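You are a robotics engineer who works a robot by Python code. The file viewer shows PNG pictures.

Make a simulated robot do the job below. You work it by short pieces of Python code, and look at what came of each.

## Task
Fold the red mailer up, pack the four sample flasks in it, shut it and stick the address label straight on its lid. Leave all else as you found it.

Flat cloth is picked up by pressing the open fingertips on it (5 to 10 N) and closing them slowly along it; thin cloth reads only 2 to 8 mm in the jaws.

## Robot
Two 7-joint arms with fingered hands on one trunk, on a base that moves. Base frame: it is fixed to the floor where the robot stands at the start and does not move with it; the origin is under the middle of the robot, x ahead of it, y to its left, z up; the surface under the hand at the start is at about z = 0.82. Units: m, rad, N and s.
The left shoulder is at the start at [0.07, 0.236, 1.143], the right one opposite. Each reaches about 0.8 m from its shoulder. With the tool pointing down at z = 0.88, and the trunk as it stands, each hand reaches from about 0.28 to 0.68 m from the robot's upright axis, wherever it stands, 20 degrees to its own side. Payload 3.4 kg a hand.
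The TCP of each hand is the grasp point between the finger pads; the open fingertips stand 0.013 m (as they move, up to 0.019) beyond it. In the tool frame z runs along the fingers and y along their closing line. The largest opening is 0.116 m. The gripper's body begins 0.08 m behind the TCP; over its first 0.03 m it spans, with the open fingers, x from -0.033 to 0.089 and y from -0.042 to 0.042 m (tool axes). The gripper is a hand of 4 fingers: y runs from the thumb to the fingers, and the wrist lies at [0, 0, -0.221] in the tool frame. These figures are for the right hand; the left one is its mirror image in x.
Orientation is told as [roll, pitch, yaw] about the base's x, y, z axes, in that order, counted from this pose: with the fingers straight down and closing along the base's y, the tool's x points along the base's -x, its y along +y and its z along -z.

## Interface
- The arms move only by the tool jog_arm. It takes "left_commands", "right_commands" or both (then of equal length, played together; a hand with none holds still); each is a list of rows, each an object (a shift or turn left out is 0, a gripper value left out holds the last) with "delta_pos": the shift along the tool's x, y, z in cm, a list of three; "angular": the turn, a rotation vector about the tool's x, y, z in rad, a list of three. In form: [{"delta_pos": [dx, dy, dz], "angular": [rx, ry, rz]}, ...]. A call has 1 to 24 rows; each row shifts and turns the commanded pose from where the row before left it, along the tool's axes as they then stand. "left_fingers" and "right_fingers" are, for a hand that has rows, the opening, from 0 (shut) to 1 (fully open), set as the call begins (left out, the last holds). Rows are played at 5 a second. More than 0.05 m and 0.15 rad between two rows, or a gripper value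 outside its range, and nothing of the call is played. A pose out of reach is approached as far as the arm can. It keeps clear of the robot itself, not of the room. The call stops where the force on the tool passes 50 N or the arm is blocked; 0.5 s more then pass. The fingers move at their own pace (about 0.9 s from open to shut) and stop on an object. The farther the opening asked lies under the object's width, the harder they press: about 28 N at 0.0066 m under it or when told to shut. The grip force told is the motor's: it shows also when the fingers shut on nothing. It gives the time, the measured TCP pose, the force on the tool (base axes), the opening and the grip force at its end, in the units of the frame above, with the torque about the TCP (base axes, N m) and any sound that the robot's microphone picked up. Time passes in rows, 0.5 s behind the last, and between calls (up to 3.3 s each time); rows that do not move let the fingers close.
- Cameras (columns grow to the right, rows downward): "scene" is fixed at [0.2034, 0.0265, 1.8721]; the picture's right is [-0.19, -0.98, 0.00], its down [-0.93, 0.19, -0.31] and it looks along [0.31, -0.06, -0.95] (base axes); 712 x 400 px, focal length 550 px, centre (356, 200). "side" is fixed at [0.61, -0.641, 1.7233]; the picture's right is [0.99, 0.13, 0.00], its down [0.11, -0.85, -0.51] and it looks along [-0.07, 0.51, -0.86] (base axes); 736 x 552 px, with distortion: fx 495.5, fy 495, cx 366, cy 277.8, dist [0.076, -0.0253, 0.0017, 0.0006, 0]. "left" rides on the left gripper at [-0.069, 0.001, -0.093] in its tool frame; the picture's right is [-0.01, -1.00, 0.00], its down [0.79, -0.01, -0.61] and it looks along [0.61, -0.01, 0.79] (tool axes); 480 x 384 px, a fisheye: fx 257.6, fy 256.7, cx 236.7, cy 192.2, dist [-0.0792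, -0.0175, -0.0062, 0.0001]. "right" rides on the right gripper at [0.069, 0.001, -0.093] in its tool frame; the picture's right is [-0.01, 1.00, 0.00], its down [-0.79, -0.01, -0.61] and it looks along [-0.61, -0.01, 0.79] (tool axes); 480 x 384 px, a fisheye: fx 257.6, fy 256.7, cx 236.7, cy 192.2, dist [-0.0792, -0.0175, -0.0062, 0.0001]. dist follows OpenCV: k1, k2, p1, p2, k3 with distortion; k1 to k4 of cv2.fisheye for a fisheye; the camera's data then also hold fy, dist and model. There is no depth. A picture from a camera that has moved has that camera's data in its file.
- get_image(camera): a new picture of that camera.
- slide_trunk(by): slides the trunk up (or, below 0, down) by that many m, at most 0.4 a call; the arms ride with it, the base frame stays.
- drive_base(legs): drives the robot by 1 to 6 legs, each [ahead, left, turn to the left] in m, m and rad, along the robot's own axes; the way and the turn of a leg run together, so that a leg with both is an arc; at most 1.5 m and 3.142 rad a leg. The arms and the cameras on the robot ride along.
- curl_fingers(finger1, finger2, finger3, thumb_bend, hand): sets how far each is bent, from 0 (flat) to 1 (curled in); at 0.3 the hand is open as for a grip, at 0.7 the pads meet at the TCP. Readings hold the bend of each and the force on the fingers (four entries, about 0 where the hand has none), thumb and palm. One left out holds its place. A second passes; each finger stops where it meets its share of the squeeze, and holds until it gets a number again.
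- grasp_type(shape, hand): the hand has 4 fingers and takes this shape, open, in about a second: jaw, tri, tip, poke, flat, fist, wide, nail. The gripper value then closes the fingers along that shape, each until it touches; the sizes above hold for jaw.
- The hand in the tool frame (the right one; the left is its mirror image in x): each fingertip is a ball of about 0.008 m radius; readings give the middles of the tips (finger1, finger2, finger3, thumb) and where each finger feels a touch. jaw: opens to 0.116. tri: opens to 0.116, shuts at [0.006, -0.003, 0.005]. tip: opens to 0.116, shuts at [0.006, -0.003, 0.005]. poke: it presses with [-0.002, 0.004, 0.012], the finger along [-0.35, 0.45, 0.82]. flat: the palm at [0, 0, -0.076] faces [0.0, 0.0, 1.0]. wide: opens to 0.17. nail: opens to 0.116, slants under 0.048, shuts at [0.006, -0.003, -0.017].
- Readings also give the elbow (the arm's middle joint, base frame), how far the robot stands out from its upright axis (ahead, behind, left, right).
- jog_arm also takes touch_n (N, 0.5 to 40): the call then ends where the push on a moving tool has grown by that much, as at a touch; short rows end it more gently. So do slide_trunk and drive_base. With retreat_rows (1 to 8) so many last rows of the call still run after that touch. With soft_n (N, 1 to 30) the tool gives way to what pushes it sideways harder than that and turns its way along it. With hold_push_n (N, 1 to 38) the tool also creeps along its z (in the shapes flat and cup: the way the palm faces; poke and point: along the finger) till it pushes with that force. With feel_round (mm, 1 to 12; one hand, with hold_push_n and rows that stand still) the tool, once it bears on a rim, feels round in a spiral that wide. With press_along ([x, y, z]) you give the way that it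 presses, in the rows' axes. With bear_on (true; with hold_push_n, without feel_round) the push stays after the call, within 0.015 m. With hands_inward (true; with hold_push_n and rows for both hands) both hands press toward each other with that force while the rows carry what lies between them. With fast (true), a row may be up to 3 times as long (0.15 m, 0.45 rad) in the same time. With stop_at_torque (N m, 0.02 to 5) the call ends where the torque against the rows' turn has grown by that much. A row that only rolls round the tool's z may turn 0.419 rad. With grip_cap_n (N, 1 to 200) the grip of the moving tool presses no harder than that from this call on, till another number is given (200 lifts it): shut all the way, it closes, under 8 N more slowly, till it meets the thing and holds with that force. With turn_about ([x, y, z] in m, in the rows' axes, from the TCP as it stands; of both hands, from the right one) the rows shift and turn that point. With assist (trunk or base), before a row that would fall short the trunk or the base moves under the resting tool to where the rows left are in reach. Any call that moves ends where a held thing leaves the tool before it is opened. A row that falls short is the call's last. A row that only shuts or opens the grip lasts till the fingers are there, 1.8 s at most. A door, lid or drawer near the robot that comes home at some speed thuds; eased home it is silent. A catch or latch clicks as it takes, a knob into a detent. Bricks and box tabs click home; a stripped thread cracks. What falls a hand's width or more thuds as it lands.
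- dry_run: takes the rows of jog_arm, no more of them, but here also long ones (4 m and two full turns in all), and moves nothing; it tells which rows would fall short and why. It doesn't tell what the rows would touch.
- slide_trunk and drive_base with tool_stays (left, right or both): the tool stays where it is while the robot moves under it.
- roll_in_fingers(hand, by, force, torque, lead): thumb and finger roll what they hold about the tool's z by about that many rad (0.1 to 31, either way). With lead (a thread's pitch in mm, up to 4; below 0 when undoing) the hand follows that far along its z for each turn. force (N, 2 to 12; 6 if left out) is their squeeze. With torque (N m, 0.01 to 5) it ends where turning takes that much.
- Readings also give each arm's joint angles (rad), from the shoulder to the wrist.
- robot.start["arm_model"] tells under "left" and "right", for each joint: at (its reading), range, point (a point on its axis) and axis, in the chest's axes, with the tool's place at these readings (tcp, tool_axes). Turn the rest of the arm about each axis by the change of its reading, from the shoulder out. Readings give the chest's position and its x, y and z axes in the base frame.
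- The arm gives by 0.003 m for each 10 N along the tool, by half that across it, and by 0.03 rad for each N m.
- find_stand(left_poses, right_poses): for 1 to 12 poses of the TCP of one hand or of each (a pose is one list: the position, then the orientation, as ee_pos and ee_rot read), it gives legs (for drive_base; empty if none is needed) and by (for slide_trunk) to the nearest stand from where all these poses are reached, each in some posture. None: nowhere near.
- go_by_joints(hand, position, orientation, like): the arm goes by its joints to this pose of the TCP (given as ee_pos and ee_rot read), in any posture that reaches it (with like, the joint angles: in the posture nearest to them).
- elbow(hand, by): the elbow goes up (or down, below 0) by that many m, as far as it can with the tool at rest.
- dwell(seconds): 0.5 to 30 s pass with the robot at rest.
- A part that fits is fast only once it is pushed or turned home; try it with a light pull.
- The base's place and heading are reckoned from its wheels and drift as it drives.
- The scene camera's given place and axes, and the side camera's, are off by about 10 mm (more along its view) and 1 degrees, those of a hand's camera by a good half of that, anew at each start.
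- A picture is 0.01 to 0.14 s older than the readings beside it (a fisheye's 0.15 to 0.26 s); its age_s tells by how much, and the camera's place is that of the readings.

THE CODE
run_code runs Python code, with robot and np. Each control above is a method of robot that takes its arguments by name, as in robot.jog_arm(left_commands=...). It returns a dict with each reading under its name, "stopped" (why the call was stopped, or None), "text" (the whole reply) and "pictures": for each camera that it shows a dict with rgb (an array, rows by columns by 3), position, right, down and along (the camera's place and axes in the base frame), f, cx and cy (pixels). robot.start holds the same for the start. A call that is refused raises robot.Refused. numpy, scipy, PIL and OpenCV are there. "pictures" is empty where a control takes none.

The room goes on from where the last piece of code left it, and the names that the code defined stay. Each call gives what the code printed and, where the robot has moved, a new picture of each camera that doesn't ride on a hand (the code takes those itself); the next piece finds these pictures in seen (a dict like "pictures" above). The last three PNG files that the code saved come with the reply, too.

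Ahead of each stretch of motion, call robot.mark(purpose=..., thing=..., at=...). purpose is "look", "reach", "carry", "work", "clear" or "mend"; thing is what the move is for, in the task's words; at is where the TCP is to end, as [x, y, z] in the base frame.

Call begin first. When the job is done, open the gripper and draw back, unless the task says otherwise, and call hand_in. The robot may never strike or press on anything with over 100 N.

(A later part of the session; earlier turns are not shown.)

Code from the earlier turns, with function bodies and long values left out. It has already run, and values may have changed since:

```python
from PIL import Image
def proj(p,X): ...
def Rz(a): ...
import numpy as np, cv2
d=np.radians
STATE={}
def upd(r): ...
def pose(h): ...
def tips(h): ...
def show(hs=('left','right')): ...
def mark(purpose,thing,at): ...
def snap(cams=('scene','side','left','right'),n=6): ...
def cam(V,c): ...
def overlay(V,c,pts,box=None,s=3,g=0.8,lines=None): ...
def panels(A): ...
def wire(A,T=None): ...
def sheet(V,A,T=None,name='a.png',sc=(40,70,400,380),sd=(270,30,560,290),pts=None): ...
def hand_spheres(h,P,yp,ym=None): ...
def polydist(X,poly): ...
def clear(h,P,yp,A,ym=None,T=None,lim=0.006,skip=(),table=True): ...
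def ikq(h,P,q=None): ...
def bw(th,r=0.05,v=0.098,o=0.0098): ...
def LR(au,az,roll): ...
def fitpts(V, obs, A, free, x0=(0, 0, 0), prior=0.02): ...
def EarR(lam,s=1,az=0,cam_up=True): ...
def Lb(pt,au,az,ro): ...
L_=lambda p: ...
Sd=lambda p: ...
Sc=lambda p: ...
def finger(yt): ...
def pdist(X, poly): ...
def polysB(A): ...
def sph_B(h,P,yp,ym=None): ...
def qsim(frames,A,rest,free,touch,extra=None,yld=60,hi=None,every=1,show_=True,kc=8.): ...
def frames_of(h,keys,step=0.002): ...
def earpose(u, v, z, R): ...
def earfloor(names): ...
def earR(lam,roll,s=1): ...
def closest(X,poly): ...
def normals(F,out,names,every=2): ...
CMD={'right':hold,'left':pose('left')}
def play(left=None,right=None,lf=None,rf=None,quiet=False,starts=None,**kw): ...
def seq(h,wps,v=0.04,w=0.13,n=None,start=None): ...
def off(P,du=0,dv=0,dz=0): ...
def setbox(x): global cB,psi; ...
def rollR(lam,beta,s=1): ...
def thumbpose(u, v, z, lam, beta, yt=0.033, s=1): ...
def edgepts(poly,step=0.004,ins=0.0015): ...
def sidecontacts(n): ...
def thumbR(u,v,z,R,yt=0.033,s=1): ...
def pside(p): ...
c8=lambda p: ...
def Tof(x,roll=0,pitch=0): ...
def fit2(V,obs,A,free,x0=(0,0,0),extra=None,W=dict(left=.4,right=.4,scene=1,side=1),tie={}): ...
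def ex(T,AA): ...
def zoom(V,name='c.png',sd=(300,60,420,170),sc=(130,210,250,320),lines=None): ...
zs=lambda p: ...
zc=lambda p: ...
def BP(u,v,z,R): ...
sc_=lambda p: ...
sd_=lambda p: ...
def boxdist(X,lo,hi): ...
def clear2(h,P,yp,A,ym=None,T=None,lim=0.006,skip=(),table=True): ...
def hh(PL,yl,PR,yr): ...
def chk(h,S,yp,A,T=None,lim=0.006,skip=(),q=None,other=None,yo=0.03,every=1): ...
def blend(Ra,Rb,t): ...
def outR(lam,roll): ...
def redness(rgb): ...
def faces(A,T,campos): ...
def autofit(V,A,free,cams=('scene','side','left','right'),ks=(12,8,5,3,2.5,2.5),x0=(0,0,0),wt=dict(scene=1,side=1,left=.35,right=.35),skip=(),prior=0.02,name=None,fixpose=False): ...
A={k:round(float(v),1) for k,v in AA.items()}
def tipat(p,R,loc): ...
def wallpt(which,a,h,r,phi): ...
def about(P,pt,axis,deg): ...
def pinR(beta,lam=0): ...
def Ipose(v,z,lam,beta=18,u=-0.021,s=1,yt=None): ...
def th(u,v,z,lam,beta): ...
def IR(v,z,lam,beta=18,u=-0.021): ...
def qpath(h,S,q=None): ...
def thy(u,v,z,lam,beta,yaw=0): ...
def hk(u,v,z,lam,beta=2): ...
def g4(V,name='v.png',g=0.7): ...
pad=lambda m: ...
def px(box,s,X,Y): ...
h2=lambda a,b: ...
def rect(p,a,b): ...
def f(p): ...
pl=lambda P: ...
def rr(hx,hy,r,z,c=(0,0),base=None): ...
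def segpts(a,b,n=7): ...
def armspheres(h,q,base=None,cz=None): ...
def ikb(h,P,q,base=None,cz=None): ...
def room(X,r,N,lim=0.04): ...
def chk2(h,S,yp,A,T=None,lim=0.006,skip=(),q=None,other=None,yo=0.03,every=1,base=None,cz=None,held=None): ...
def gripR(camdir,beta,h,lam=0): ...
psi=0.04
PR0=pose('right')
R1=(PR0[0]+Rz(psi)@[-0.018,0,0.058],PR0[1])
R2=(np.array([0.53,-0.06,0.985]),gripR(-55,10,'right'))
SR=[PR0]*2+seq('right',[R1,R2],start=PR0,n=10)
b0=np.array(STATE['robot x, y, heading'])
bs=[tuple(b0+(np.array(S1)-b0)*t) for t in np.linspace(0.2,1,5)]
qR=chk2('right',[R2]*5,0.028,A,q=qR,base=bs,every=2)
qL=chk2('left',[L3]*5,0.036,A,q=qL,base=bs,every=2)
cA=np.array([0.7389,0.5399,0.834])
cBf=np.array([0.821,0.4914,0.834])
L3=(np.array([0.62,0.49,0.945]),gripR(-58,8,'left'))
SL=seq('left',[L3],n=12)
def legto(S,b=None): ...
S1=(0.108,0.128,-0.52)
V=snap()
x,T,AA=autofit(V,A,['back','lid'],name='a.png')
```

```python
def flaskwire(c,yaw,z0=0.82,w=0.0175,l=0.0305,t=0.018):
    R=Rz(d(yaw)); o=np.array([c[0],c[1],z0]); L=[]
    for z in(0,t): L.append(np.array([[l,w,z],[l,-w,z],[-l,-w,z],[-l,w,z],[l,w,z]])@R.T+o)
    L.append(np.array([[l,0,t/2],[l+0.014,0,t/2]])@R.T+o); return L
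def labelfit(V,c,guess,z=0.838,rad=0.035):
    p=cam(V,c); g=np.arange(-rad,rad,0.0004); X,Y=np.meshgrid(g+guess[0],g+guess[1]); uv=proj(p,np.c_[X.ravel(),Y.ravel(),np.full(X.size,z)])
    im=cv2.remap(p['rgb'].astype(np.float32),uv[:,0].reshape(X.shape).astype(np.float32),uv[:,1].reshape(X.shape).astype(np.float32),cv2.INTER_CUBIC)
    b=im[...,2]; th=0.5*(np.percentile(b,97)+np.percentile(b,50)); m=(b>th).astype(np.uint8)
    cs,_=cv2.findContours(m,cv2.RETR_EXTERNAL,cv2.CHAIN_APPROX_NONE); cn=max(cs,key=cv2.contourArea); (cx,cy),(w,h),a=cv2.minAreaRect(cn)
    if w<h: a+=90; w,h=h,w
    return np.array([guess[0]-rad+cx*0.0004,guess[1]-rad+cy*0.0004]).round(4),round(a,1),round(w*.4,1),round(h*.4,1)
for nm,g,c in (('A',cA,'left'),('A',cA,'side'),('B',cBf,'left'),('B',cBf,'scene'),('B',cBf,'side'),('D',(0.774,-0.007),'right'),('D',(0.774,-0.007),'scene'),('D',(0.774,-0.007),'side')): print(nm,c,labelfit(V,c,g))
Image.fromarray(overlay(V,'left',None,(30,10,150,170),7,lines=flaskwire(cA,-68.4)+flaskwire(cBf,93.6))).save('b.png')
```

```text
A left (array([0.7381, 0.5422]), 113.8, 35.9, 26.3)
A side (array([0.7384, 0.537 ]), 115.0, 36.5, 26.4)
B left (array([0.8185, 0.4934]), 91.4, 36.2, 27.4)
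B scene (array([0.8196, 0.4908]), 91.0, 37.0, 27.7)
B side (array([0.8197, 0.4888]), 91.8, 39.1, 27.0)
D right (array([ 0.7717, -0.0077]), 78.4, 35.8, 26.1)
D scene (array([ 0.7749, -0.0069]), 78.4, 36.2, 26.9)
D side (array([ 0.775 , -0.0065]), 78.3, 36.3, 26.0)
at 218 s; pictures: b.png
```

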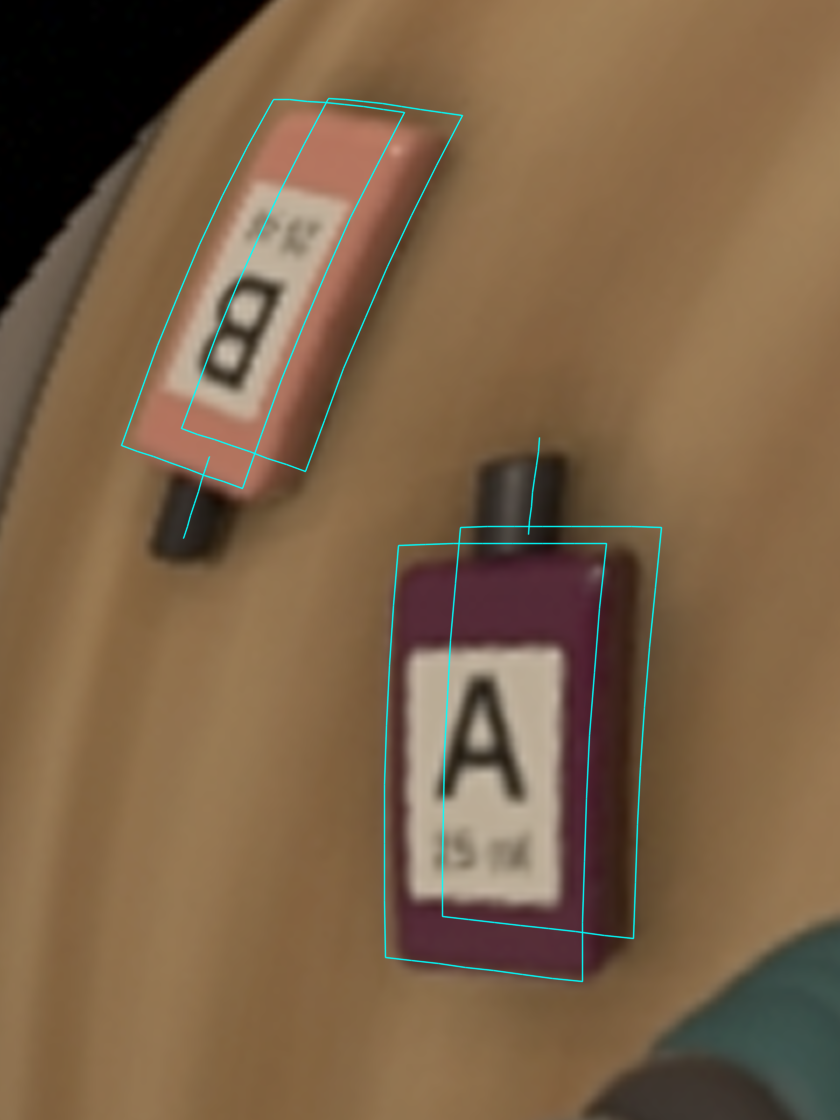

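```python
GA=(np.array([0.7385,0.5415,0.8358]),gripR(-66,6,'left'))
up=lambda P,z:(P[0]+[0,0,z],P[1])
S_a=seq('left',[up(GA,0.035),GA],v=0.032)
q=chk2('left',S_a,0.036,A,every=3,lim=0.002)
FLL=np.array([[a,b,0.007] for a in(-0.021,0,0.021) for b in(-0.009,0.009)]+[[-0.036,0,0.007]]); FLR=FLL*[-1,1,1]
RB=gripR(np.degrees(psi),7,'left')
S_c=seq('left',[up(GA,0.03),(np.array([0.63,0.45,0.915]),gripR(-45,7,'left')),(np.array([0.535,0.34,0.935]),gripR(-18,8,'left')),BP(-0.025,0.045,0.105,RB),BP(-0.02,0.033,0.07,RB)],start=GA,v=0.045)
q=chk2('left',S_c,0.025,A,q=q,lim=0.02,held=FLL,other=[CMD['right']])
q=chk2('left',[BP(-0.02,0.033,z,RB) for z in(0.045,0.016)],0.030,A,q=q,lim=0.012,held=FLL,other=[CMD['right']])
q=chk2('left',[BP(-0.02,-0.033,z,RB) for z in(0.1,0.016)],0.030,A,q=q,lim=0.012,held=FLL,other=[CMD['right']])
mark('reach','sample flask A',GA[0])
r=play(left=S_a)
V=snap(('left',)); Image.fromarray(overlay(V,'left',None,None,2,lines=flaskwire(GA[0],-66))).save('b.png')
```

```text
0 [0.647 0.5   0.944] e0 j [ 1.76 -1.53  1.6  -2.34] el [0.33 0.57 1.13] |  |  
3 [0.728 0.537 0.9  ] e0 j [ 1.24 -1.47  1.46 -2.64] el [0.41 0.55 1.14] |  |  
6 [0.738 0.542 0.836] e0 j [ 1.1  -1.33  1.26 -2.76] el [0.44 0.53 1.13] | f2t-table:1 f3t-table:1 |  
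0 [0.738 0.542 0.861] e0 j [ 1.12 -1.39  1.34 -2.74] el [0.43 0.53 1.13] |  |   | cam/f3p:511
1 [0.73  0.535 0.881] e0 j [ 1.23 -1.45  1.4  -2.6 ] el [0.42 0.54 1.14] |  |   | cam/f3p:504
2 [0.701 0.512 0.896] e0 j [ 1.48 -1.51  1.44 -2.38] el [0.38 0.56 1.13] |  |   | wrist/wrist:475
3 [0.665 0.482 0.906] e0 j [ 1.74 -1.55  1.47 -2.15] el [0.35 0.57 1.13] |  |   | wrist/wrist:433
4 [0.633 0.453 0.914] e0 j [ 1.96 -1.57  1.48 -1.93] el [0.33 0.57 1.13] |  |   | wrist/wrist:395
5 [0.605 0.428 0.921] e0 j [ 2.12 -1.59  1.5  -1.72] el [0.31 0.58 1.13] |  |   | wrist/wrist:364
6 [0.576 0.404 0.927] e0 j [ 2.29 -1.6   1.52 -1.51] el [0.29 0.58 1.12] |  |  elb-LEVER:39 | wrist/wrist:334
7 [0.551 0.379 0.932] e0 j [ 2.43 -1.61  1.53 -1.29] el [0.28 0.58 1.12] |  |  elb-LEVER:39 | wrist/wrist:304
8 [0.536 0.351 0.935] e4 j [ 2.5  -1.61  1.55 -1.06] el [0.3  0.58 1.13] |  |   | wrist/wrist:273
9 [0.535 0.317 0.935] e9 j [ 2.5  -1.6   1.55 -0.79] el [0.34 0.57 1.13] |  |   | wrist/wrist:236
10 [0.535 0.272 0.933] e9 j [ 2.5  -1.62  1.57 -0.47] el [0.4  0.55 1.14] |  |   | wrist/wrist:189
11 [0.536 0.231 0.931] e2 j [ 2.5  -1.66  1.57 -0.19] el [0.44 0.53 1.14] |  |   | wrist/wrist:146
12 [0.537 0.21  0.92 ] e0 j [ 2.48 -1.7   1.56 -0.04] el [0.46 0.51 1.14] |  |   | wrist/wrist:126
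13 [0.541 0.203 0.893] e0 j [ 2.45 -1.79  1.5  -0.03] el [0.47 0.5  1.14] | f2d-front:20 f2t-front:19 f3t-front:19 |  flask-front:17  | wrist/wrist:128
0 [0.541 0.203 0.868] e0 j [ 2.43 -1.87  1.44 -0.01] el [0.47 0.5  1.13] |  |   | wrist/wrist:138
1 [0.541 0.203 0.839] e0 j [ 2.4  -1.96  1.37  0.01] el [0.48 0.5  1.13] | f1t-floor:5 f2d-floor:12 f2t-floor:1 f3d-floor:12 f3t-floor:1 tht-floor:5 f2p-front:11 f3p-front:11 f1p-t1L:9 f2p-t1L:11 f1p-t2L:9 f2p-t2L:9 f1t-table:8 f2t-table:4 f3t-table:4 tht-table:8 |   | wrist/block:140
0 [0.542 0.137 0.923] e0 j [ 2.32 -1.69  1.59  0.13] el [0.52 0.44 1.14] |  |   | wrist/wrist:56
1 [0.542 0.137 0.839] e0 j [ 2.27 -1.93  1.42  0.15] el [0.52 0.44 1.12] | f1t-floor:5 f2d-floor:12 f2t-floor:1 f3d-floor:12 f3t-floor:1 tht-floor:5 f2p-front:11 f3p-front:11 f3p-t1R:11 thp-t1R:9 f3p-t2R:9 thp-t2R:9 f1t-table:8 f2t-table:4 f3t-table:4 tht-table:8 |   | wrist/block:75
7 rows
t 219.6 stopped None base [0.1102, 0.1268, -0.523] chest [0.1119, 0.1316, 1.1418]
  left pos [0.736, 0.5407, 0.8366] rot [0.001, -0.105, -1.154] F [-0.1, 0.2, 0.6] M [0.0, 0.01, -0.01] gap 0.0558 gf 0.0 ff [0.1, 0.1, 0.6, 0.0, 0.0, 0.1]
     q [1.517, 1.635, -1.812, 1.141, -1.344, 1.258, -2.747] elbow [0.4291, 0.531, 1.1342]
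  > left_touch: [-, -, [0.023, -0.0387, 0.0127], -]
  > left joints allow a turn about the tool's z of: [0.175, -5.76]
at 220 s; pictures: scene, side, b.png
```

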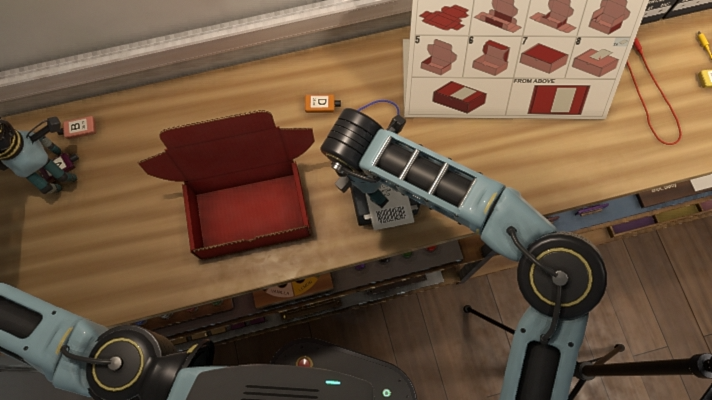

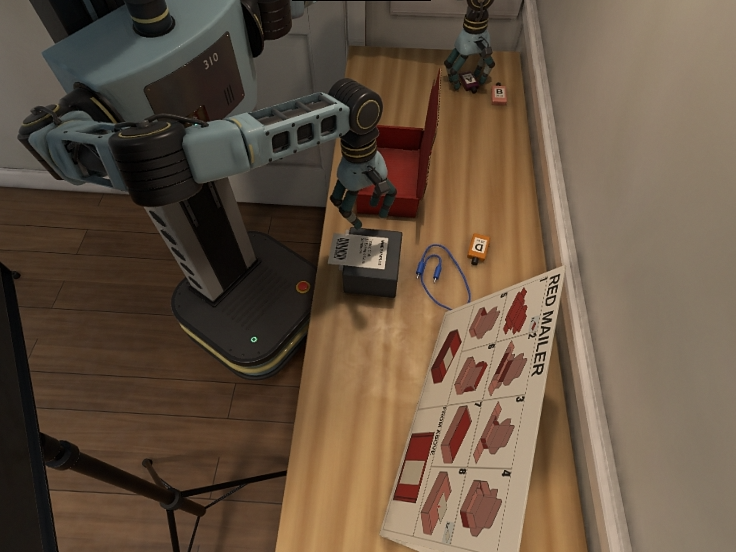

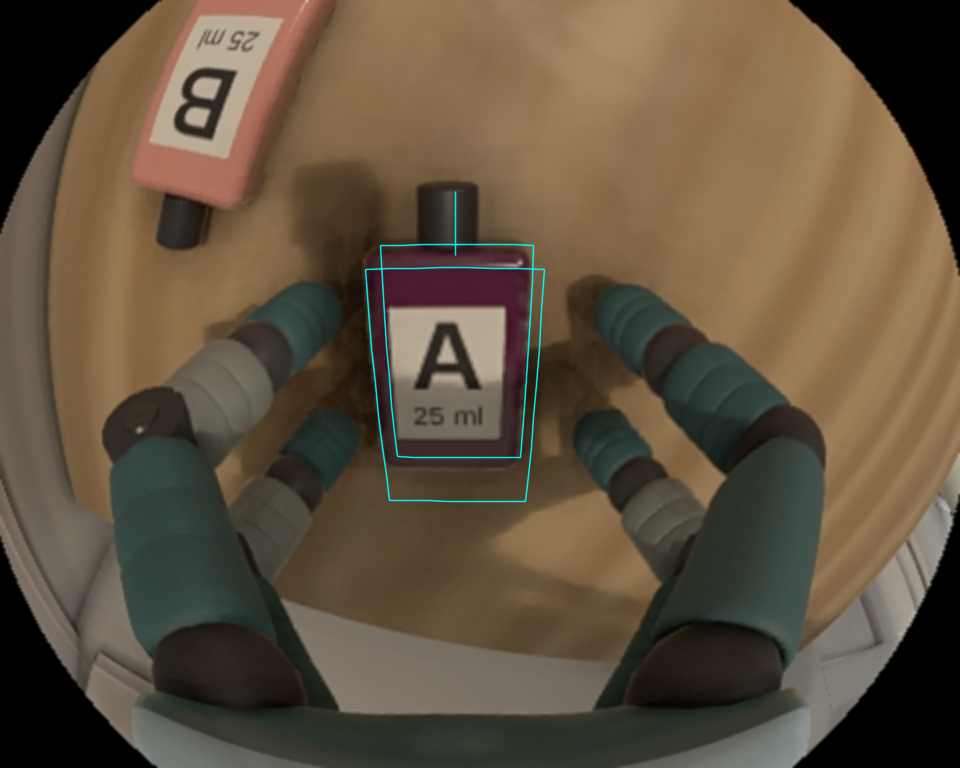

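```python
fa=labelfit(V,'left',GA[0],z=0.837); print(fa)
print(labelfit(V,'left',(0.8195,0.4925),z=0.837))
G2=(np.r_[fa[0]+(CMD['left'][0]-pose('left')[0])[:2],0.8366],GA[1]); print(G2[0])
wpsA=[up(G2,0.03),(np.array([0.635,0.45,0.912]),gripR(-45,4,'left')),(np.array([0.545,0.34,0.925]),gripR(-18,1,'left')),BP(-0.024,0.05,0.10,gripR(np.degrees(psi),3,'left')),BP(-0.02,0.033,0.07,RB)]
S_c=seq('left',wpsA,start=G2,v=0.045)
q=chk2('left',S_c,0.025,A,lim=0.02,held=FLL,other=[CMD['right']])
```

```text
(array([0.7444, 0.5321]), 23.9, 24.0, 21.4)
(array([0.8159, 0.4925]), 91.3, 33.1, 24.1)
[0.7469 0.5329 0.8366]
0 [0.747 0.533 0.861] e0 j [ 1.12 -1.38  1.34 -2.72] el [0.44 0.53 1.14] |  |   | cam/f3p:507
1 [0.738 0.527 0.881] e0 j [ 1.23 -1.45  1.4  -2.58] el [0.43 0.54 1.14] |  |   | cam/f3p:500
2 [0.708 0.507 0.895] e0 j [ 1.47 -1.51  1.44 -2.36] el [0.4  0.56 1.14] |  |   | wrist/wrist:469
3 [0.67  0.479 0.905] e0 j [ 1.73 -1.55  1.47 -2.12] el [0.36 0.57 1.14] |  |   | wrist/wrist:428
4 [0.638 0.452 0.911] e0 j [ 1.93 -1.57  1.49 -1.91] el [0.34 0.57 1.14] |  |   | wrist/wrist:391
5 [0.612 0.429 0.916] e0 j [ 2.08 -1.58  1.52 -1.7 ] el [0.33 0.57 1.14] |  |   | wrist/wrist:360
6 [0.586 0.406 0.92 ] e0 j [ 2.21 -1.58  1.54 -1.49] el [0.32 0.58 1.14] |  |   | wrist/wrist:330
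7 [0.564 0.381 0.923] e0 j [ 2.33 -1.58  1.56 -1.27] el [0.32 0.58 1.14] |  |   | wrist/wrist:301
8 [0.548 0.354 0.925] e0 j [ 2.41 -1.58  1.58 -1.04] el [0.33 0.57 1.14] |  |   | wrist/wrist:270
9 [0.543 0.322 0.925] e0 j [ 2.45 -1.58  1.58 -0.8 ] el [0.36 0.57 1.14] |  |   | wrist/wrist:237
10 [0.54  0.281 0.925] e0 j [ 2.47 -1.59  1.57 -0.52] el [0.4  0.55 1.14] | cam-lid:16 cam-tuck:15 cam-dustL:19 |   | wrist/wrist:196
11 [0.538 0.24  0.924] e0 j [ 2.46 -1.6   1.57 -0.26] el [0.44 0.53 1.14] | cam-lid:19 cam-tuck:18 |   | wrist/wrist:156
12 [0.538 0.213 0.917] e0 j [ 2.45 -1.66  1.56 -0.08] el [0.46 0.51 1.14] |  |   | wrist/wrist:130
13 [0.541 0.203 0.893] e0 j [ 2.45 -1.79  1.5  -0.02] el [0.47 0.5  1.14] | f2d-front:20 f2t-front:19 f3t-front:19 |  flask-front:17  | wrist/wrist:128
at 220 s; pictures: none, as the robot has not moved
```

```python
cdir=np.array([np.cos(d(-66)),np.sin(d(-66)),0]); lat=np.array([-cdir[1],cdir[0],0])
G2=(GA[0]+0.0035*lat+0.002*cdir+[0,0,0.0005],GA[1])
mark('reach','sample flask A',G2[0])
r=play(left=[G2]*4,lf=0,grip_cap_n=16)
if 0.026<STATE['left_finger_gap']<0.04:
    wpsA[0]=up(G2,0.03); S_c=seq('left',wpsA,v=0.045)
    mark('carry','sample flask A',S_c[-1][0])
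    r=play(left=S_c)
V=snap(); g4(V)
```

```text
4 rows
t 220.9 stopped None base [0.1102, 0.1268, -0.523] chest [0.1114, 0.1314, 1.1418]
  left pos [0.7418, 0.5403, 0.8354] rot [0.001, -0.105, -1.154] F [-1.6, 0.0, 1.2] M [0.02, 0.04, 0.01] gap 0.0339 gf 16.1 ff [5.4, 4.8, 5.6, 0.0, 5.7, 0.1]
     q [1.513, 1.614, -1.813, 1.108, -1.333, 1.26, -2.758] elbow [0.434, 0.5288, 1.1346]
  > left_mean force: [-0.34, 0.0, 1.41]
  > left_touch: [[-0.0196, 0.0194, 0.0052], [0.0185, 0.019, 0.0048], [0.0192, -0.0207, 0.0072], [-0.0179, -0.0183, 0.0042]]
  > right_mean force: [-0.06, -0.12, -0.03]
  > left joints allow a turn about the tool's z of: [0.175, -5.76]
14 rows
t 224.3 stopped None base [0.1102, 0.1268, -0.523] chest [0.1112, 0.1293, 1.1439]
  left pos [0.5416, 0.2023, 0.8903] rot [0.002, -0.12, 0.016] F [0.0, 0.0, -0.6] M [0.0, -0.03, -0.02] gap 0.0335 gf 16.2 ff [15.2, 14.2, 14.0, 0.0, 15.5, 0.0]
     q [1.543, 1.45, -1.674, 2.461, -1.799, 1.491, -0.012] elbow [0.4709, 0.503, 1.1391]
  > left_touch: [[-0.0194, 0.0187, 0.0039], [0.0192, 0.0183, 0.0046], [0.0193, -0.0189, 0.0038], [-0.0181, -0.0197, 0.0039]]
  > left joints allow a turn about the tool's z of: [2.967, -2.967]
at 224 s; pictures: scene, side, v.png
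```

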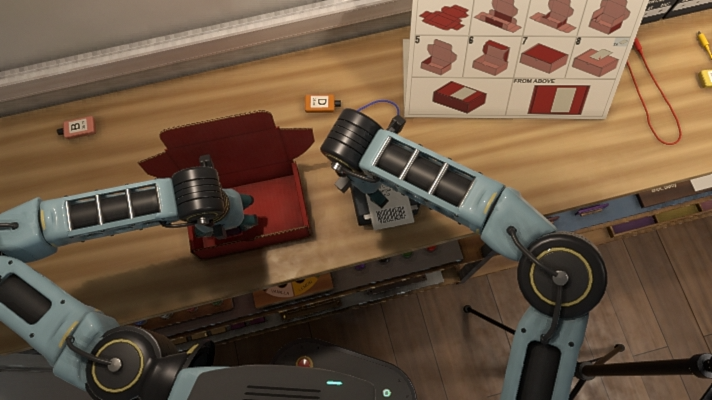

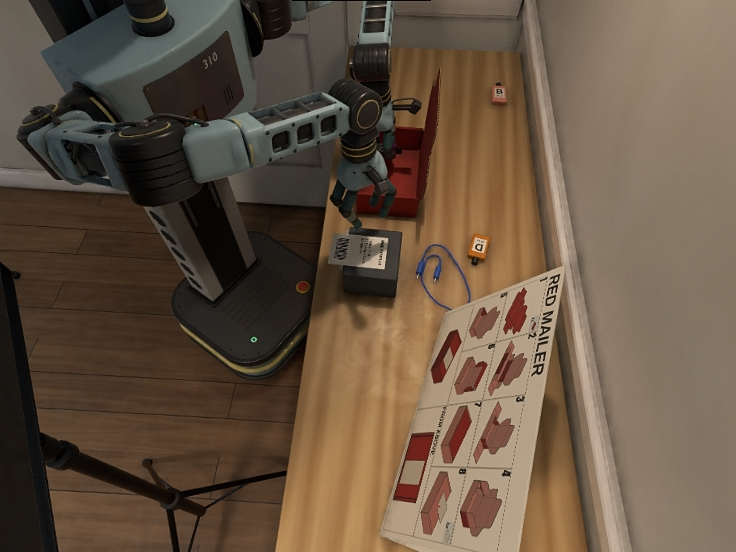

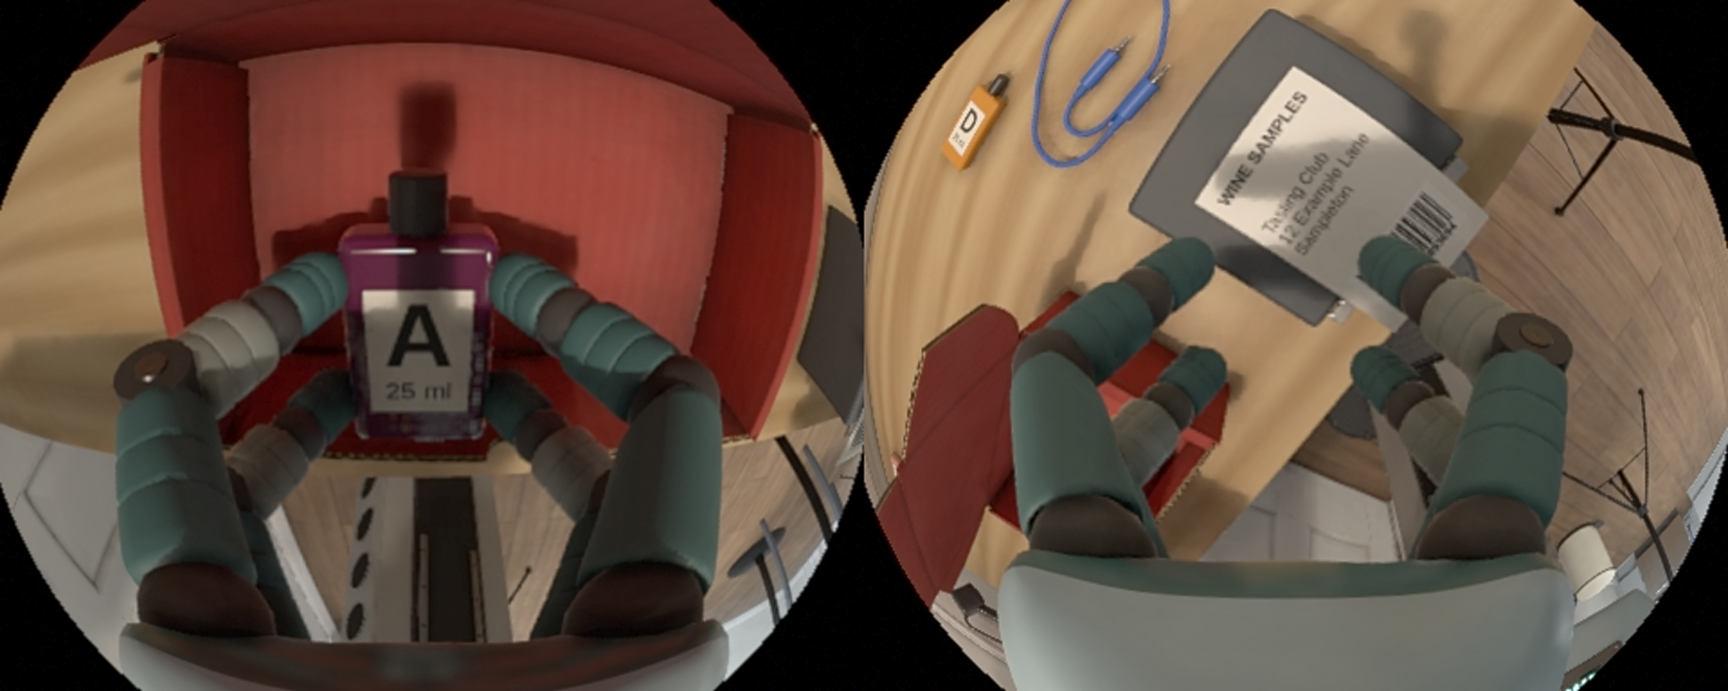

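```python
PA_=BP(-0.019,0.034,0.0175,RB)
mark('carry','sample flask A',PA_[0])
r=play(left=seq('left',[PA_],n=4))
GB=(np.array([0.8175,0.4935,0.8368]),gripR(91.3,3,'left',4))
wB=[BP(-0.022,0.036,0.065,RB),BP(-0.024,0.06,0.105,gripR(np.degrees(psi),3,'left')),(np.array([0.545,0.35,0.93]),gripR(22,1,'left')),(np.array([0.63,0.45,0.915]),gripR(55,2,'left',2)),up(GB,0.04),GB]
S_b=[PA_]+seq('left',wB,v=0.047,start=PA_)
q=chk2('left',S_b,0.034,A,lim=0.012)
```

```text
4 rows
t 225.5 stopped None base [0.1102, 0.1268, -0.523] chest [0.1112, 0.1292, 1.1439]
  left pos [0.5429, 0.2061, 0.84] rot [0.001, -0.12, 0.016] F [-0.1, 0.1, 1.6] M [0.01, 0.01, 0.04] gap 0.0335 gf 15.7 ff [15.4, 14.8, 14.7, 0.1, 15.6, 0.1]
     q [1.421, 1.426, -1.752, 2.416, -1.963, 1.37, 0.007] elbow [0.4743, 0.5008, 1.1269]
  > left_touch: [[-0.019, 0.0187, 0.0034], [0.0192, 0.0192, 0.0052], [0.0195, -0.0191, 0.0048], [-0.0192, -0.019, 0.0042]]
  > left joints allow a turn about the tool's z of: [2.967, -2.967]
0 [0.542 0.204 0.84 ] e0 j [ 2.41 -1.96  1.37  0.  ] el [0.48 0.5  1.13] | f1t-floor:7 f2t-floor:2 f3t-floor:2 tht-floor:7 f2p-front:12 f2p-eFL:11 f1d-t1L:11 f1p-t1L:7 f2p-t1L:8 f1d-t2L:10 f1p-t2L:7 f2d-t2L:10 f2p-t2L:7 f1t-table:10 f2t-table:5 f3t-table:5 tht-table:10 |  
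1 [0.541 0.205 0.867] e0 j [ 2.44 -1.88  1.43 -0.01] el [0.47 0.5  1.13] |  |  
2 [0.538 0.214 0.912] e0 j [ 2.46 -1.7   1.53 -0.08] el [0.46 0.51 1.14] |  |  
3 [0.537 0.244 0.929] e0 j [ 2.46 -1.6   1.58 -0.15] el [0.43 0.53 1.14] |  |  
4 [0.539 0.285 0.93 ] e0 j [ 2.47 -1.59  1.59 -0.2 ] el [0.39 0.55 1.14] |  |  
5 [0.542 0.328 0.93 ] e0 j [ 2.44 -1.58  1.6  -0.26] el [0.35 0.57 1.14] |  |  
6 [0.547 0.36  0.93 ] e0 j [ 2.4  -1.58  1.6  -0.27] el [0.33 0.57 1.14] |  |  
7 [0.558 0.386 0.928] e0 j [ 2.34 -1.59  1.59 -0.26] el [0.31 0.57 1.14] |  |  
8 [0.575 0.409 0.925] e0 j [ 2.25 -1.6   1.57 -0.23] el [0.31 0.57 1.14] |  |  
9 [0.597 0.429 0.921] e0 j [ 2.14 -1.61  1.55 -0.19] el [0.32 0.57 1.14] |  |  
10 [0.62  0.445 0.917] e0 j [ 2.03 -1.62  1.53 -0.13] el [0.33 0.57 1.14] |  |  
11 [0.647 0.457 0.913] e0 j [ 1.9  -1.63  1.51 -0.07] el [0.35 0.57 1.14] |  |  
12 [0.689 0.469 0.908] e0 j [ 1.71 -1.63  1.49 -0.02] el [0.39 0.56 1.14] |  |  
13 [0.737 0.479 0.903] e0 j [ 1.45 -1.61  1.46  0.01] el [0.43 0.54 1.14] |  |  
14 [0.781 0.487 0.896] e0 j [ 1.17 -1.59  1.43  0.02] el [0.46 0.51 1.14] |  |  
15 [0.811 0.492 0.886] e0 j [ 0.92 -1.54  1.39  0.04] el [0.49 0.48 1.14] |  |  
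16 [0.818 0.494 0.867] e0 j [ 0.84 -1.51  1.34  0.09] el [0.5  0.47 1.13] |  |  
17 [0.818 0.494 0.837] e0 j [ 0.8  -1.46  1.27  0.08] el [0.51 0.47 1.12] | f1t-table:2 f2d-table:12 f2t-table:0 f3t-table:5 tht-table:7 |
at 226 s; pictures: scene, side
```

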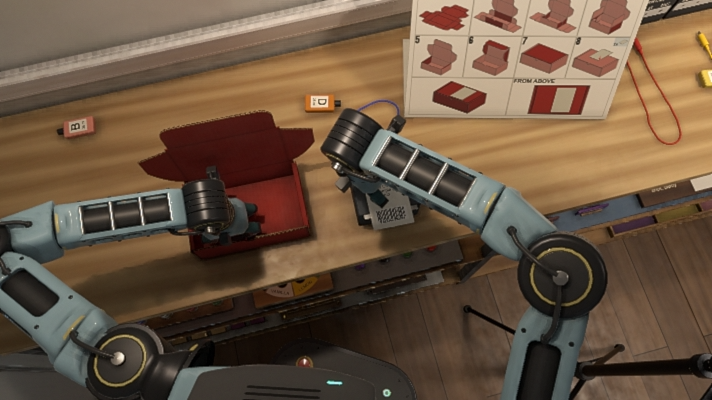

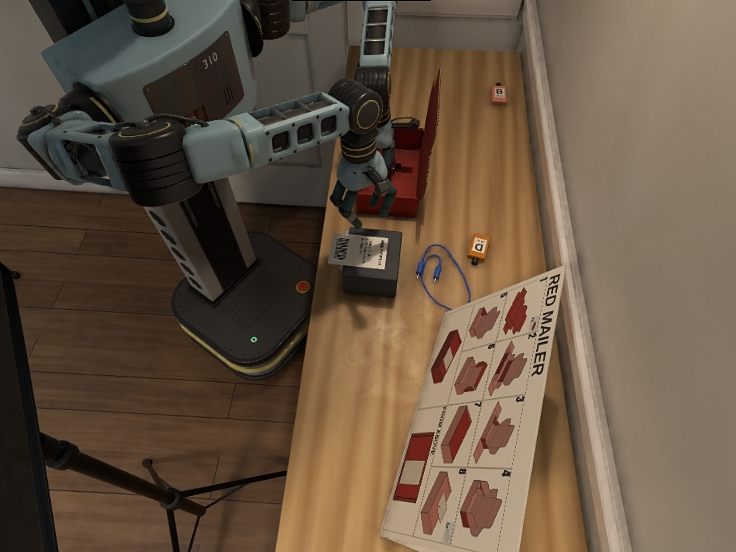

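```python
GB=(np.array([0.8180,0.4935,0.8378]),gripR(91.3,3,'left',3)); wB[-2:]=[up(GB,0.04),GB]
S_b=[PA_]*2+seq('left',wB,v=0.047,start=PA_)
mark('reach','sample flask B',GB[0])
r=play(left=S_b,lf=0.31)
V=snap(); Image.fromarray(overlay(V,'left',None,None,2,lines=flaskwire(pose('left')[0],91.3,w=0.0165,t=0.017))).save('b.png')
print(tips('left'))
```

```text
20 rows
t 231.0 stopped None base [0.11, 0.1267, -0.523] chest [0.1069, 0.1288, 1.1442]
  left pos [0.8163, 0.496, 0.8407] rot [-0.066, -0.053, 1.602] F [-11.1, -2.1, 5.6] M [0.13, -0.74, 0.04] gap 0.0509 gf 0.0 ff [0.0, 0.0, 2.1, 0.0, 9.4, 0.0]
     q [1.452, 1.26, -1.751, 0.791, -1.447, 1.278, 0.075] elbow [0.5029, 0.4656, 1.1238]
  > left_touch: [-, -, [0.018, -0.0613, -0.0412], [-0.0186, -0.0601, -0.0409]]
  > left joints allow a turn about the tool's z of: [2.967, -2.967]
[[0.78204493 0.51380799 0.83425284]
 [0.78221871 0.47604632 0.83228416]
 [0.85114302 0.47877659 0.83647886]
 [0.84853642 0.51602877 0.83906543]]
at 231 s; pictures: scene, side, b.png
```

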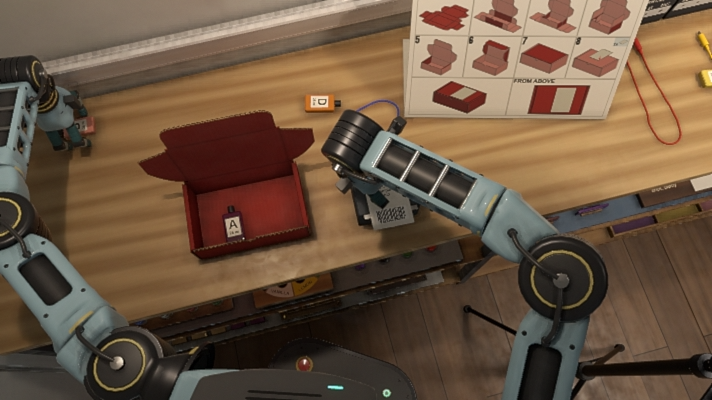

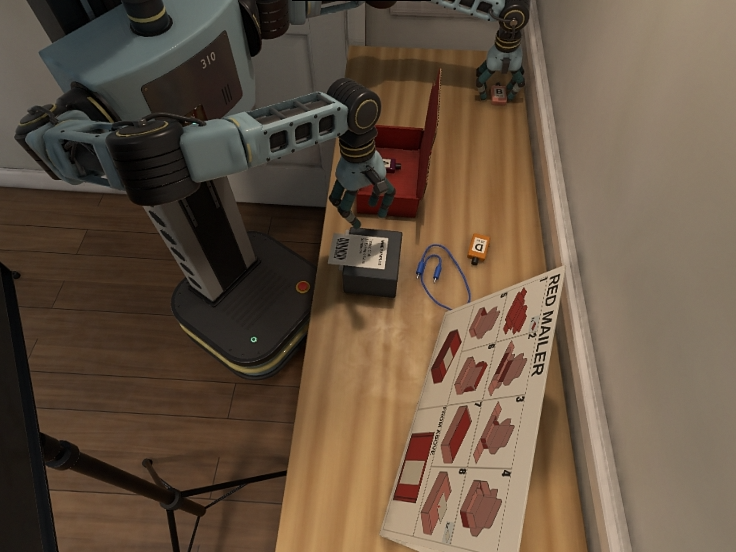

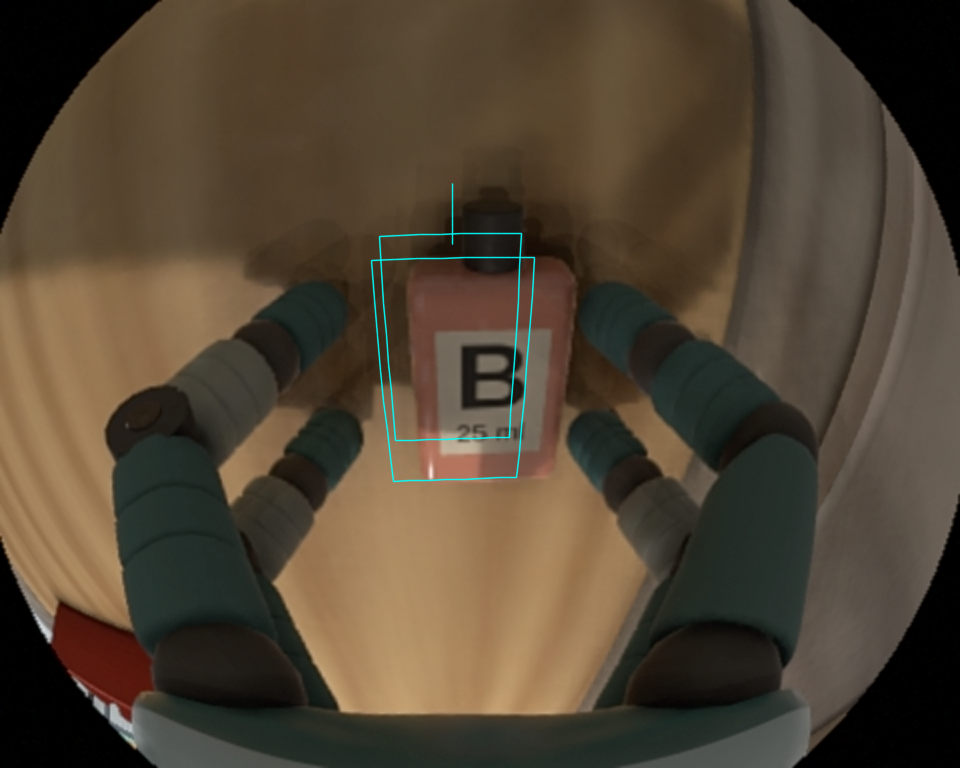

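```python
GB2=(np.array([0.8115,0.4915,0.8362]),gripR(91.3,3,'left',1.5))
mark('mend','sample flask B',GB2[0])
r=play(left=[(np.array([0.8125,0.4925,0.840]),gripR(91.3,3,'left',2.5)),GB2],lf=0.40)
V=snap(('left',)); Image.fromarray(overlay(V,'left',None,None,2,lines=flaskwire(pose('left')[0],91.3,w=0.0165,t=0.017))).save('b.png')
print(tips('left'))
```

```text
2 rows
t 232.0 stopped None base [0.1103, 0.1268, -0.523] chest [0.1107, 0.1305, 1.1437]
  left pos [0.8109, 0.4921, 0.8363] rot [-0.037, -0.051, 1.598] F [-3.1, 1.3, 2.4] M [-0.03, -0.23, 0.12] gap 0.071 gf 0.2 ff [0.0, 1.0, 0.0, 0.0, 3.8, 0.1]
     q [1.45, 1.269, -1.752, 0.817, -1.449, 1.297, 0.091] elbow [0.5066, 0.4665, 1.1271]
  > left_touch: [-, [0.0233, 0.0453, 0.0121], -, [-0.019, -0.0653, -0.0439]]
  > left joints allow a turn about the tool's z of: [2.967, -2.793]
[[0.76828711 0.51075185 0.83084108]
 [0.7707102  0.47232039 0.82952896]
 [0.85482913 0.47487047 0.83226079]
 [0.85770944 0.51189177 0.83459045]]
at 232 s; pictures: scene, side, b.png
```

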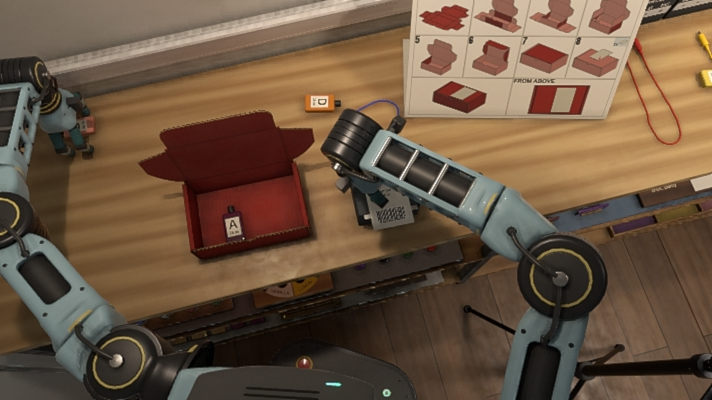

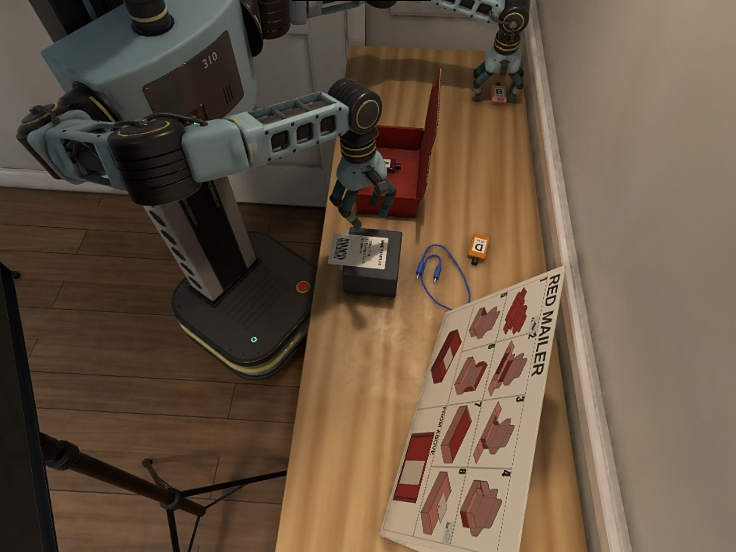

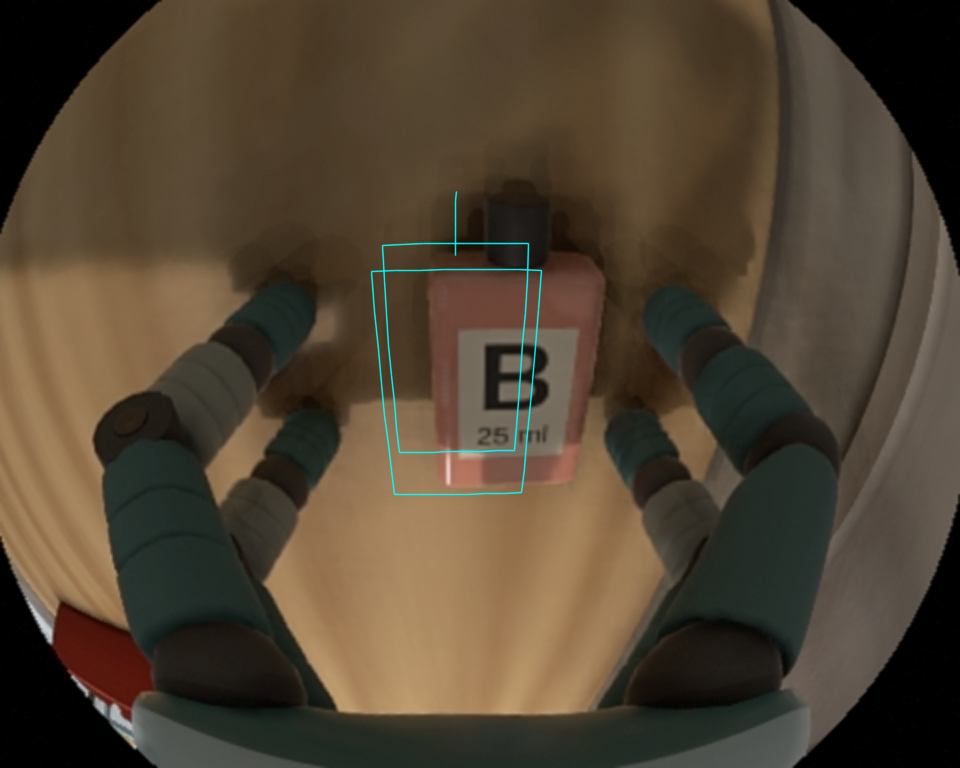

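```python
GB3=(np.array([0.8135,0.4912,0.8366]),gripR(91.3,3,'left',1.0))
mark('reach','sample flask B',GB3[0])
r=play(left=[GB2,GB3,GB3,GB3,GB3],lf=0,grip_cap_n=16)
V=snap(('left',)); Image.fromarray(overlay(V,'left',None,None,2,lines=flaskwire(pose('left')[0],91.3,w=0.0165,t=0.017))).save('b.png')
print(STATE['left_fingertips'])
RB2=gripR(np.degrees(psi),5,'left',0)
wpsB=[(GB3[0]+[-0.008,0,0.03],GB3[1]),(np.array([0.64,0.45,0.912]),gripR(55,2,'left')),(np.array([0.545,0.34,0.925]),gripR(22,1,'left')),BP(-0.024,-0.015,0.10,gripR(np.degrees(psi),3,'left')),BP(-0.02,-0.033,0.07,RB2)]
S_c=seq('left',wpsB,v=0.047)
q=chk2('left',S_c,0.025,A,lim=0.02,held=FLL,other=[CMD['right']])
```

```text
5 rows
t 235.0 stopped None base [0.1102, 0.1268, -0.523] chest [0.1124, 0.1302, 1.1434]
  left pos [0.8137, 0.4911, 0.8358] rot [-0.014, -0.055, 1.592] F [0.1, -0.7, 0.2] M [-0.02, -0.01, 0.0] gap 0.0347 gf 16.5 ff [15.4, 13.7, 14.5, 0.0, 14.6, 0.0]
     q [1.447, 1.23, -1.751, 0.757, -1.438, 1.323, 0.061] elbow [0.5089, 0.4581, 1.1263]
  > left_mean force: [-0.06, -0.22, 0.26]
  > left_touch: [[-0.0188, 0.0186, 0.0041], [0.0192, 0.0199, 0.0037], [0.0181, -0.0185, 0.0045], [-0.0199, -0.0189, 0.0034]]
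  > right_mean force: [0.09, 0.1, 0.11]
  > left joints allow a turn about the tool's z of: [2.967, -2.967]
[[-0.0188, 0.0243, 0.005], [0.0187, 0.0254, 0.0039], [0.0189, -0.0232, 0.0049], [-0.0195, -0.0236, 0.004]]
0 [0.807 0.491 0.863] e0 j [ 0.85 -1.49  1.39  0.1 ] el [0.5  0.47 1.13] |  |   | wrist/wrist:478
1 [0.788 0.49  0.88 ] e0 j [ 1.04 -1.54  1.43  0.08] el [0.48 0.5  1.14] |  |   | wrist/wrist:465
2 [0.758 0.485 0.891] e0 j [ 1.27 -1.59  1.47  0.05] el [0.45 0.52 1.14] |  |   | wrist/wrist:446
3 [0.723 0.477 0.899] e0 j [ 1.5  -1.62  1.51  0.02] el [0.42 0.54 1.14] |  |   | wrist/wrist:424
4 [0.686 0.467 0.905] e0 j [ 1.7  -1.64  1.54 -0.02] el [0.39 0.56 1.14] |  |   | wrist/wrist:402
5 [0.654 0.456 0.91 ] e0 j [ 1.86 -1.64  1.56 -0.07] el [0.37 0.56 1.13] |  |   | wrist/wrist:382
6 [0.628 0.444 0.914] e0 j [ 1.99 -1.64  1.58 -0.13] el [0.35 0.57 1.13] |  |   | wrist/wrist:365
7 [0.603 0.427 0.918] e0 j [ 2.12 -1.63  1.59 -0.18] el [0.33 0.57 1.13] |  |   | wrist/wrist:344
8 [0.579 0.405 0.921] e0 j [ 2.24 -1.62  1.61 -0.21] el [0.32 0.57 1.13] |  |   | wrist/wrist:319
9 [0.559 0.38  0.924] e0 j [ 2.34 -1.61  1.62 -0.22] el [0.32 0.57 1.13] |  |   | wrist/wrist:293
10 [0.547 0.352 0.925] e0 j [ 2.41 -1.6   1.62 -0.23] el [0.33 0.57 1.13] |  |   | wrist/wrist:265
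11 [0.543 0.32  0.925] e0 j [ 2.45 -1.6   1.61 -0.19] el [0.36 0.57 1.13] |  |   | wrist/wrist:233
12 [0.541 0.276 0.925] e0 j [ 2.46 -1.6   1.59 -0.1 ] el [0.41 0.55 1.14] |  |   | wrist/wrist:189
13 [0.539 0.226 0.924] e0 j [ 2.43 -1.6   1.58  0.  ] el [0.45 0.52 1.14] | cam-lid:18 cam-tuck:16 |   | wrist/wrist:141
14 [0.538 0.181 0.924] e0 j [ 2.38 -1.6   1.56  0.06] el [0.49 0.48 1.15] | cam-lid:19 cam-tuck:18 |   | wrist/wrist:97
15 [0.539 0.15  0.919] e0 j [ 2.33 -1.63  1.54  0.08] el [0.52 0.45 1.15] | cam-lid:20 cam-tuck:19 |   | wrist/wrist:69
16 [0.542 0.137 0.893] e0 j [ 2.3  -1.72  1.49  0.12] el [0.52 0.44 1.14] | f2t-front:19 f3t-front:19 cam-lid:17 |  flask-front:16  | wrist/wrist:68
at 235 s; pictures: scene, side, b.png
```

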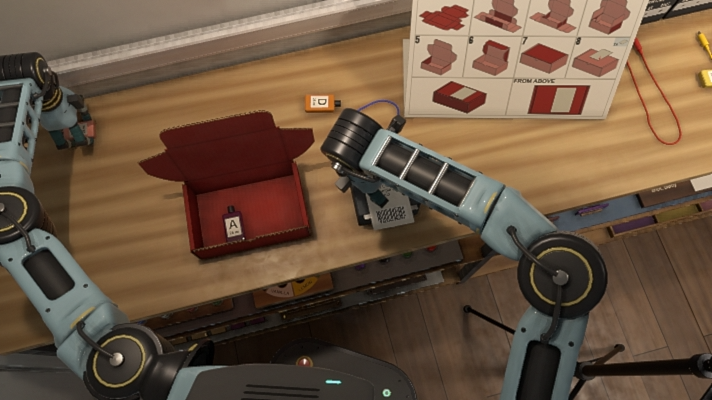

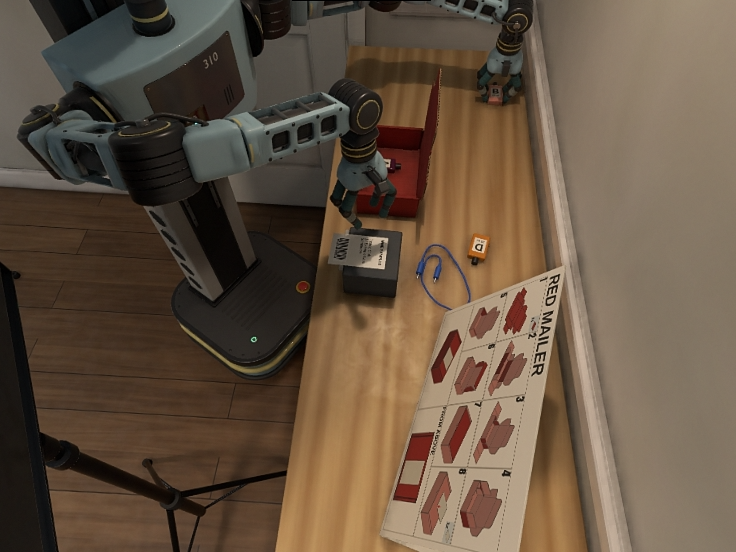

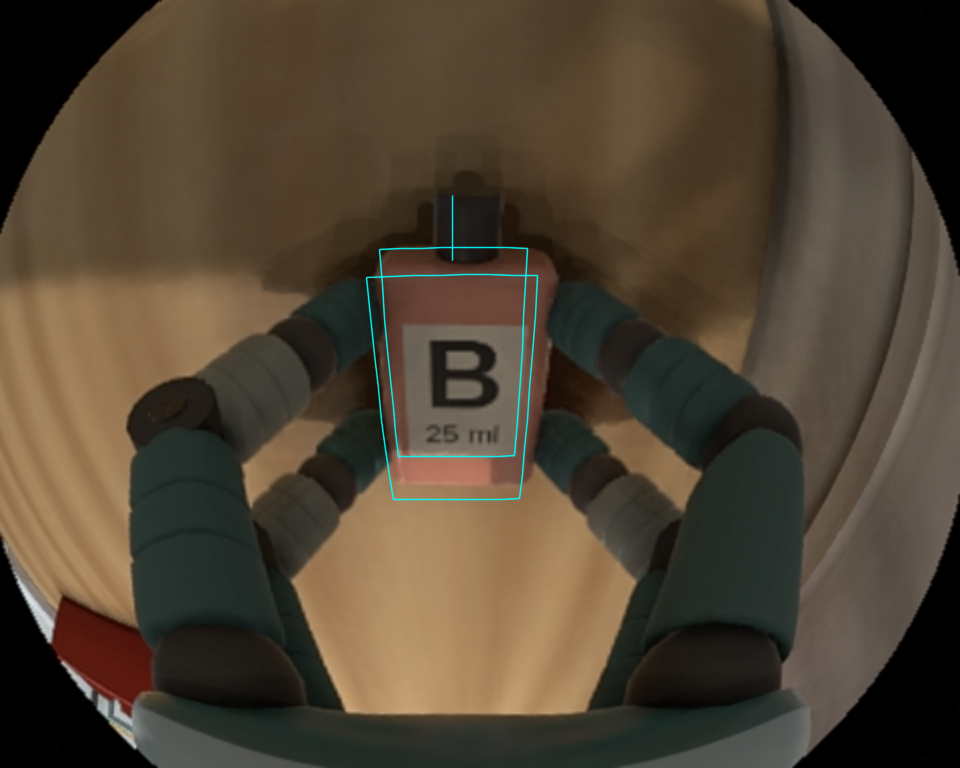

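```python
PB_=BP(-0.02,-0.031,0.0175,RB2)
wpsB[-1]=BP(-0.02,-0.031,0.07,RB2)
S_c=seq('left',wpsB+[BP(-0.02,-0.031,0.032,RB2)],v=0.047)+[BP(-0.02,-0.031,0.022,RB2),PB_]
mark('carry','sample flask B',PB_[0])
r=play(left=S_c)
V=snap(); g4(V)
```

```text
20 rows
t 240.2 stopped None base [0.1102, 0.1268, -0.523] chest [0.1107, 0.1288, 1.1421]
  left pos [0.5418, 0.1387, 0.8399] rot [0.001, -0.085, 0.019] F [-0.1, 0.1, -0.6] M [-0.01, 0.0, -0.06] gap 0.0347 gf 16.1 ff [15.1, 13.9, 14.6, 0.0, 14.4, 0.0]
     q [1.494, 1.143, -1.784, 2.278, -1.871, 1.391, 0.141] elbow [0.5249, 0.4396, 1.1211]
  > left_touch: [[-0.0179, 0.019, 0.005], [0.019, 0.0207, 0.0034], [0.0183, -0.0181, 0.0041], [-0.0189, -0.0192, 0.0046]]
  > left joints allow a turn about the tool's z of: [3.142, -2.793]
at 240 s; pictures: scene, side, v.png
```

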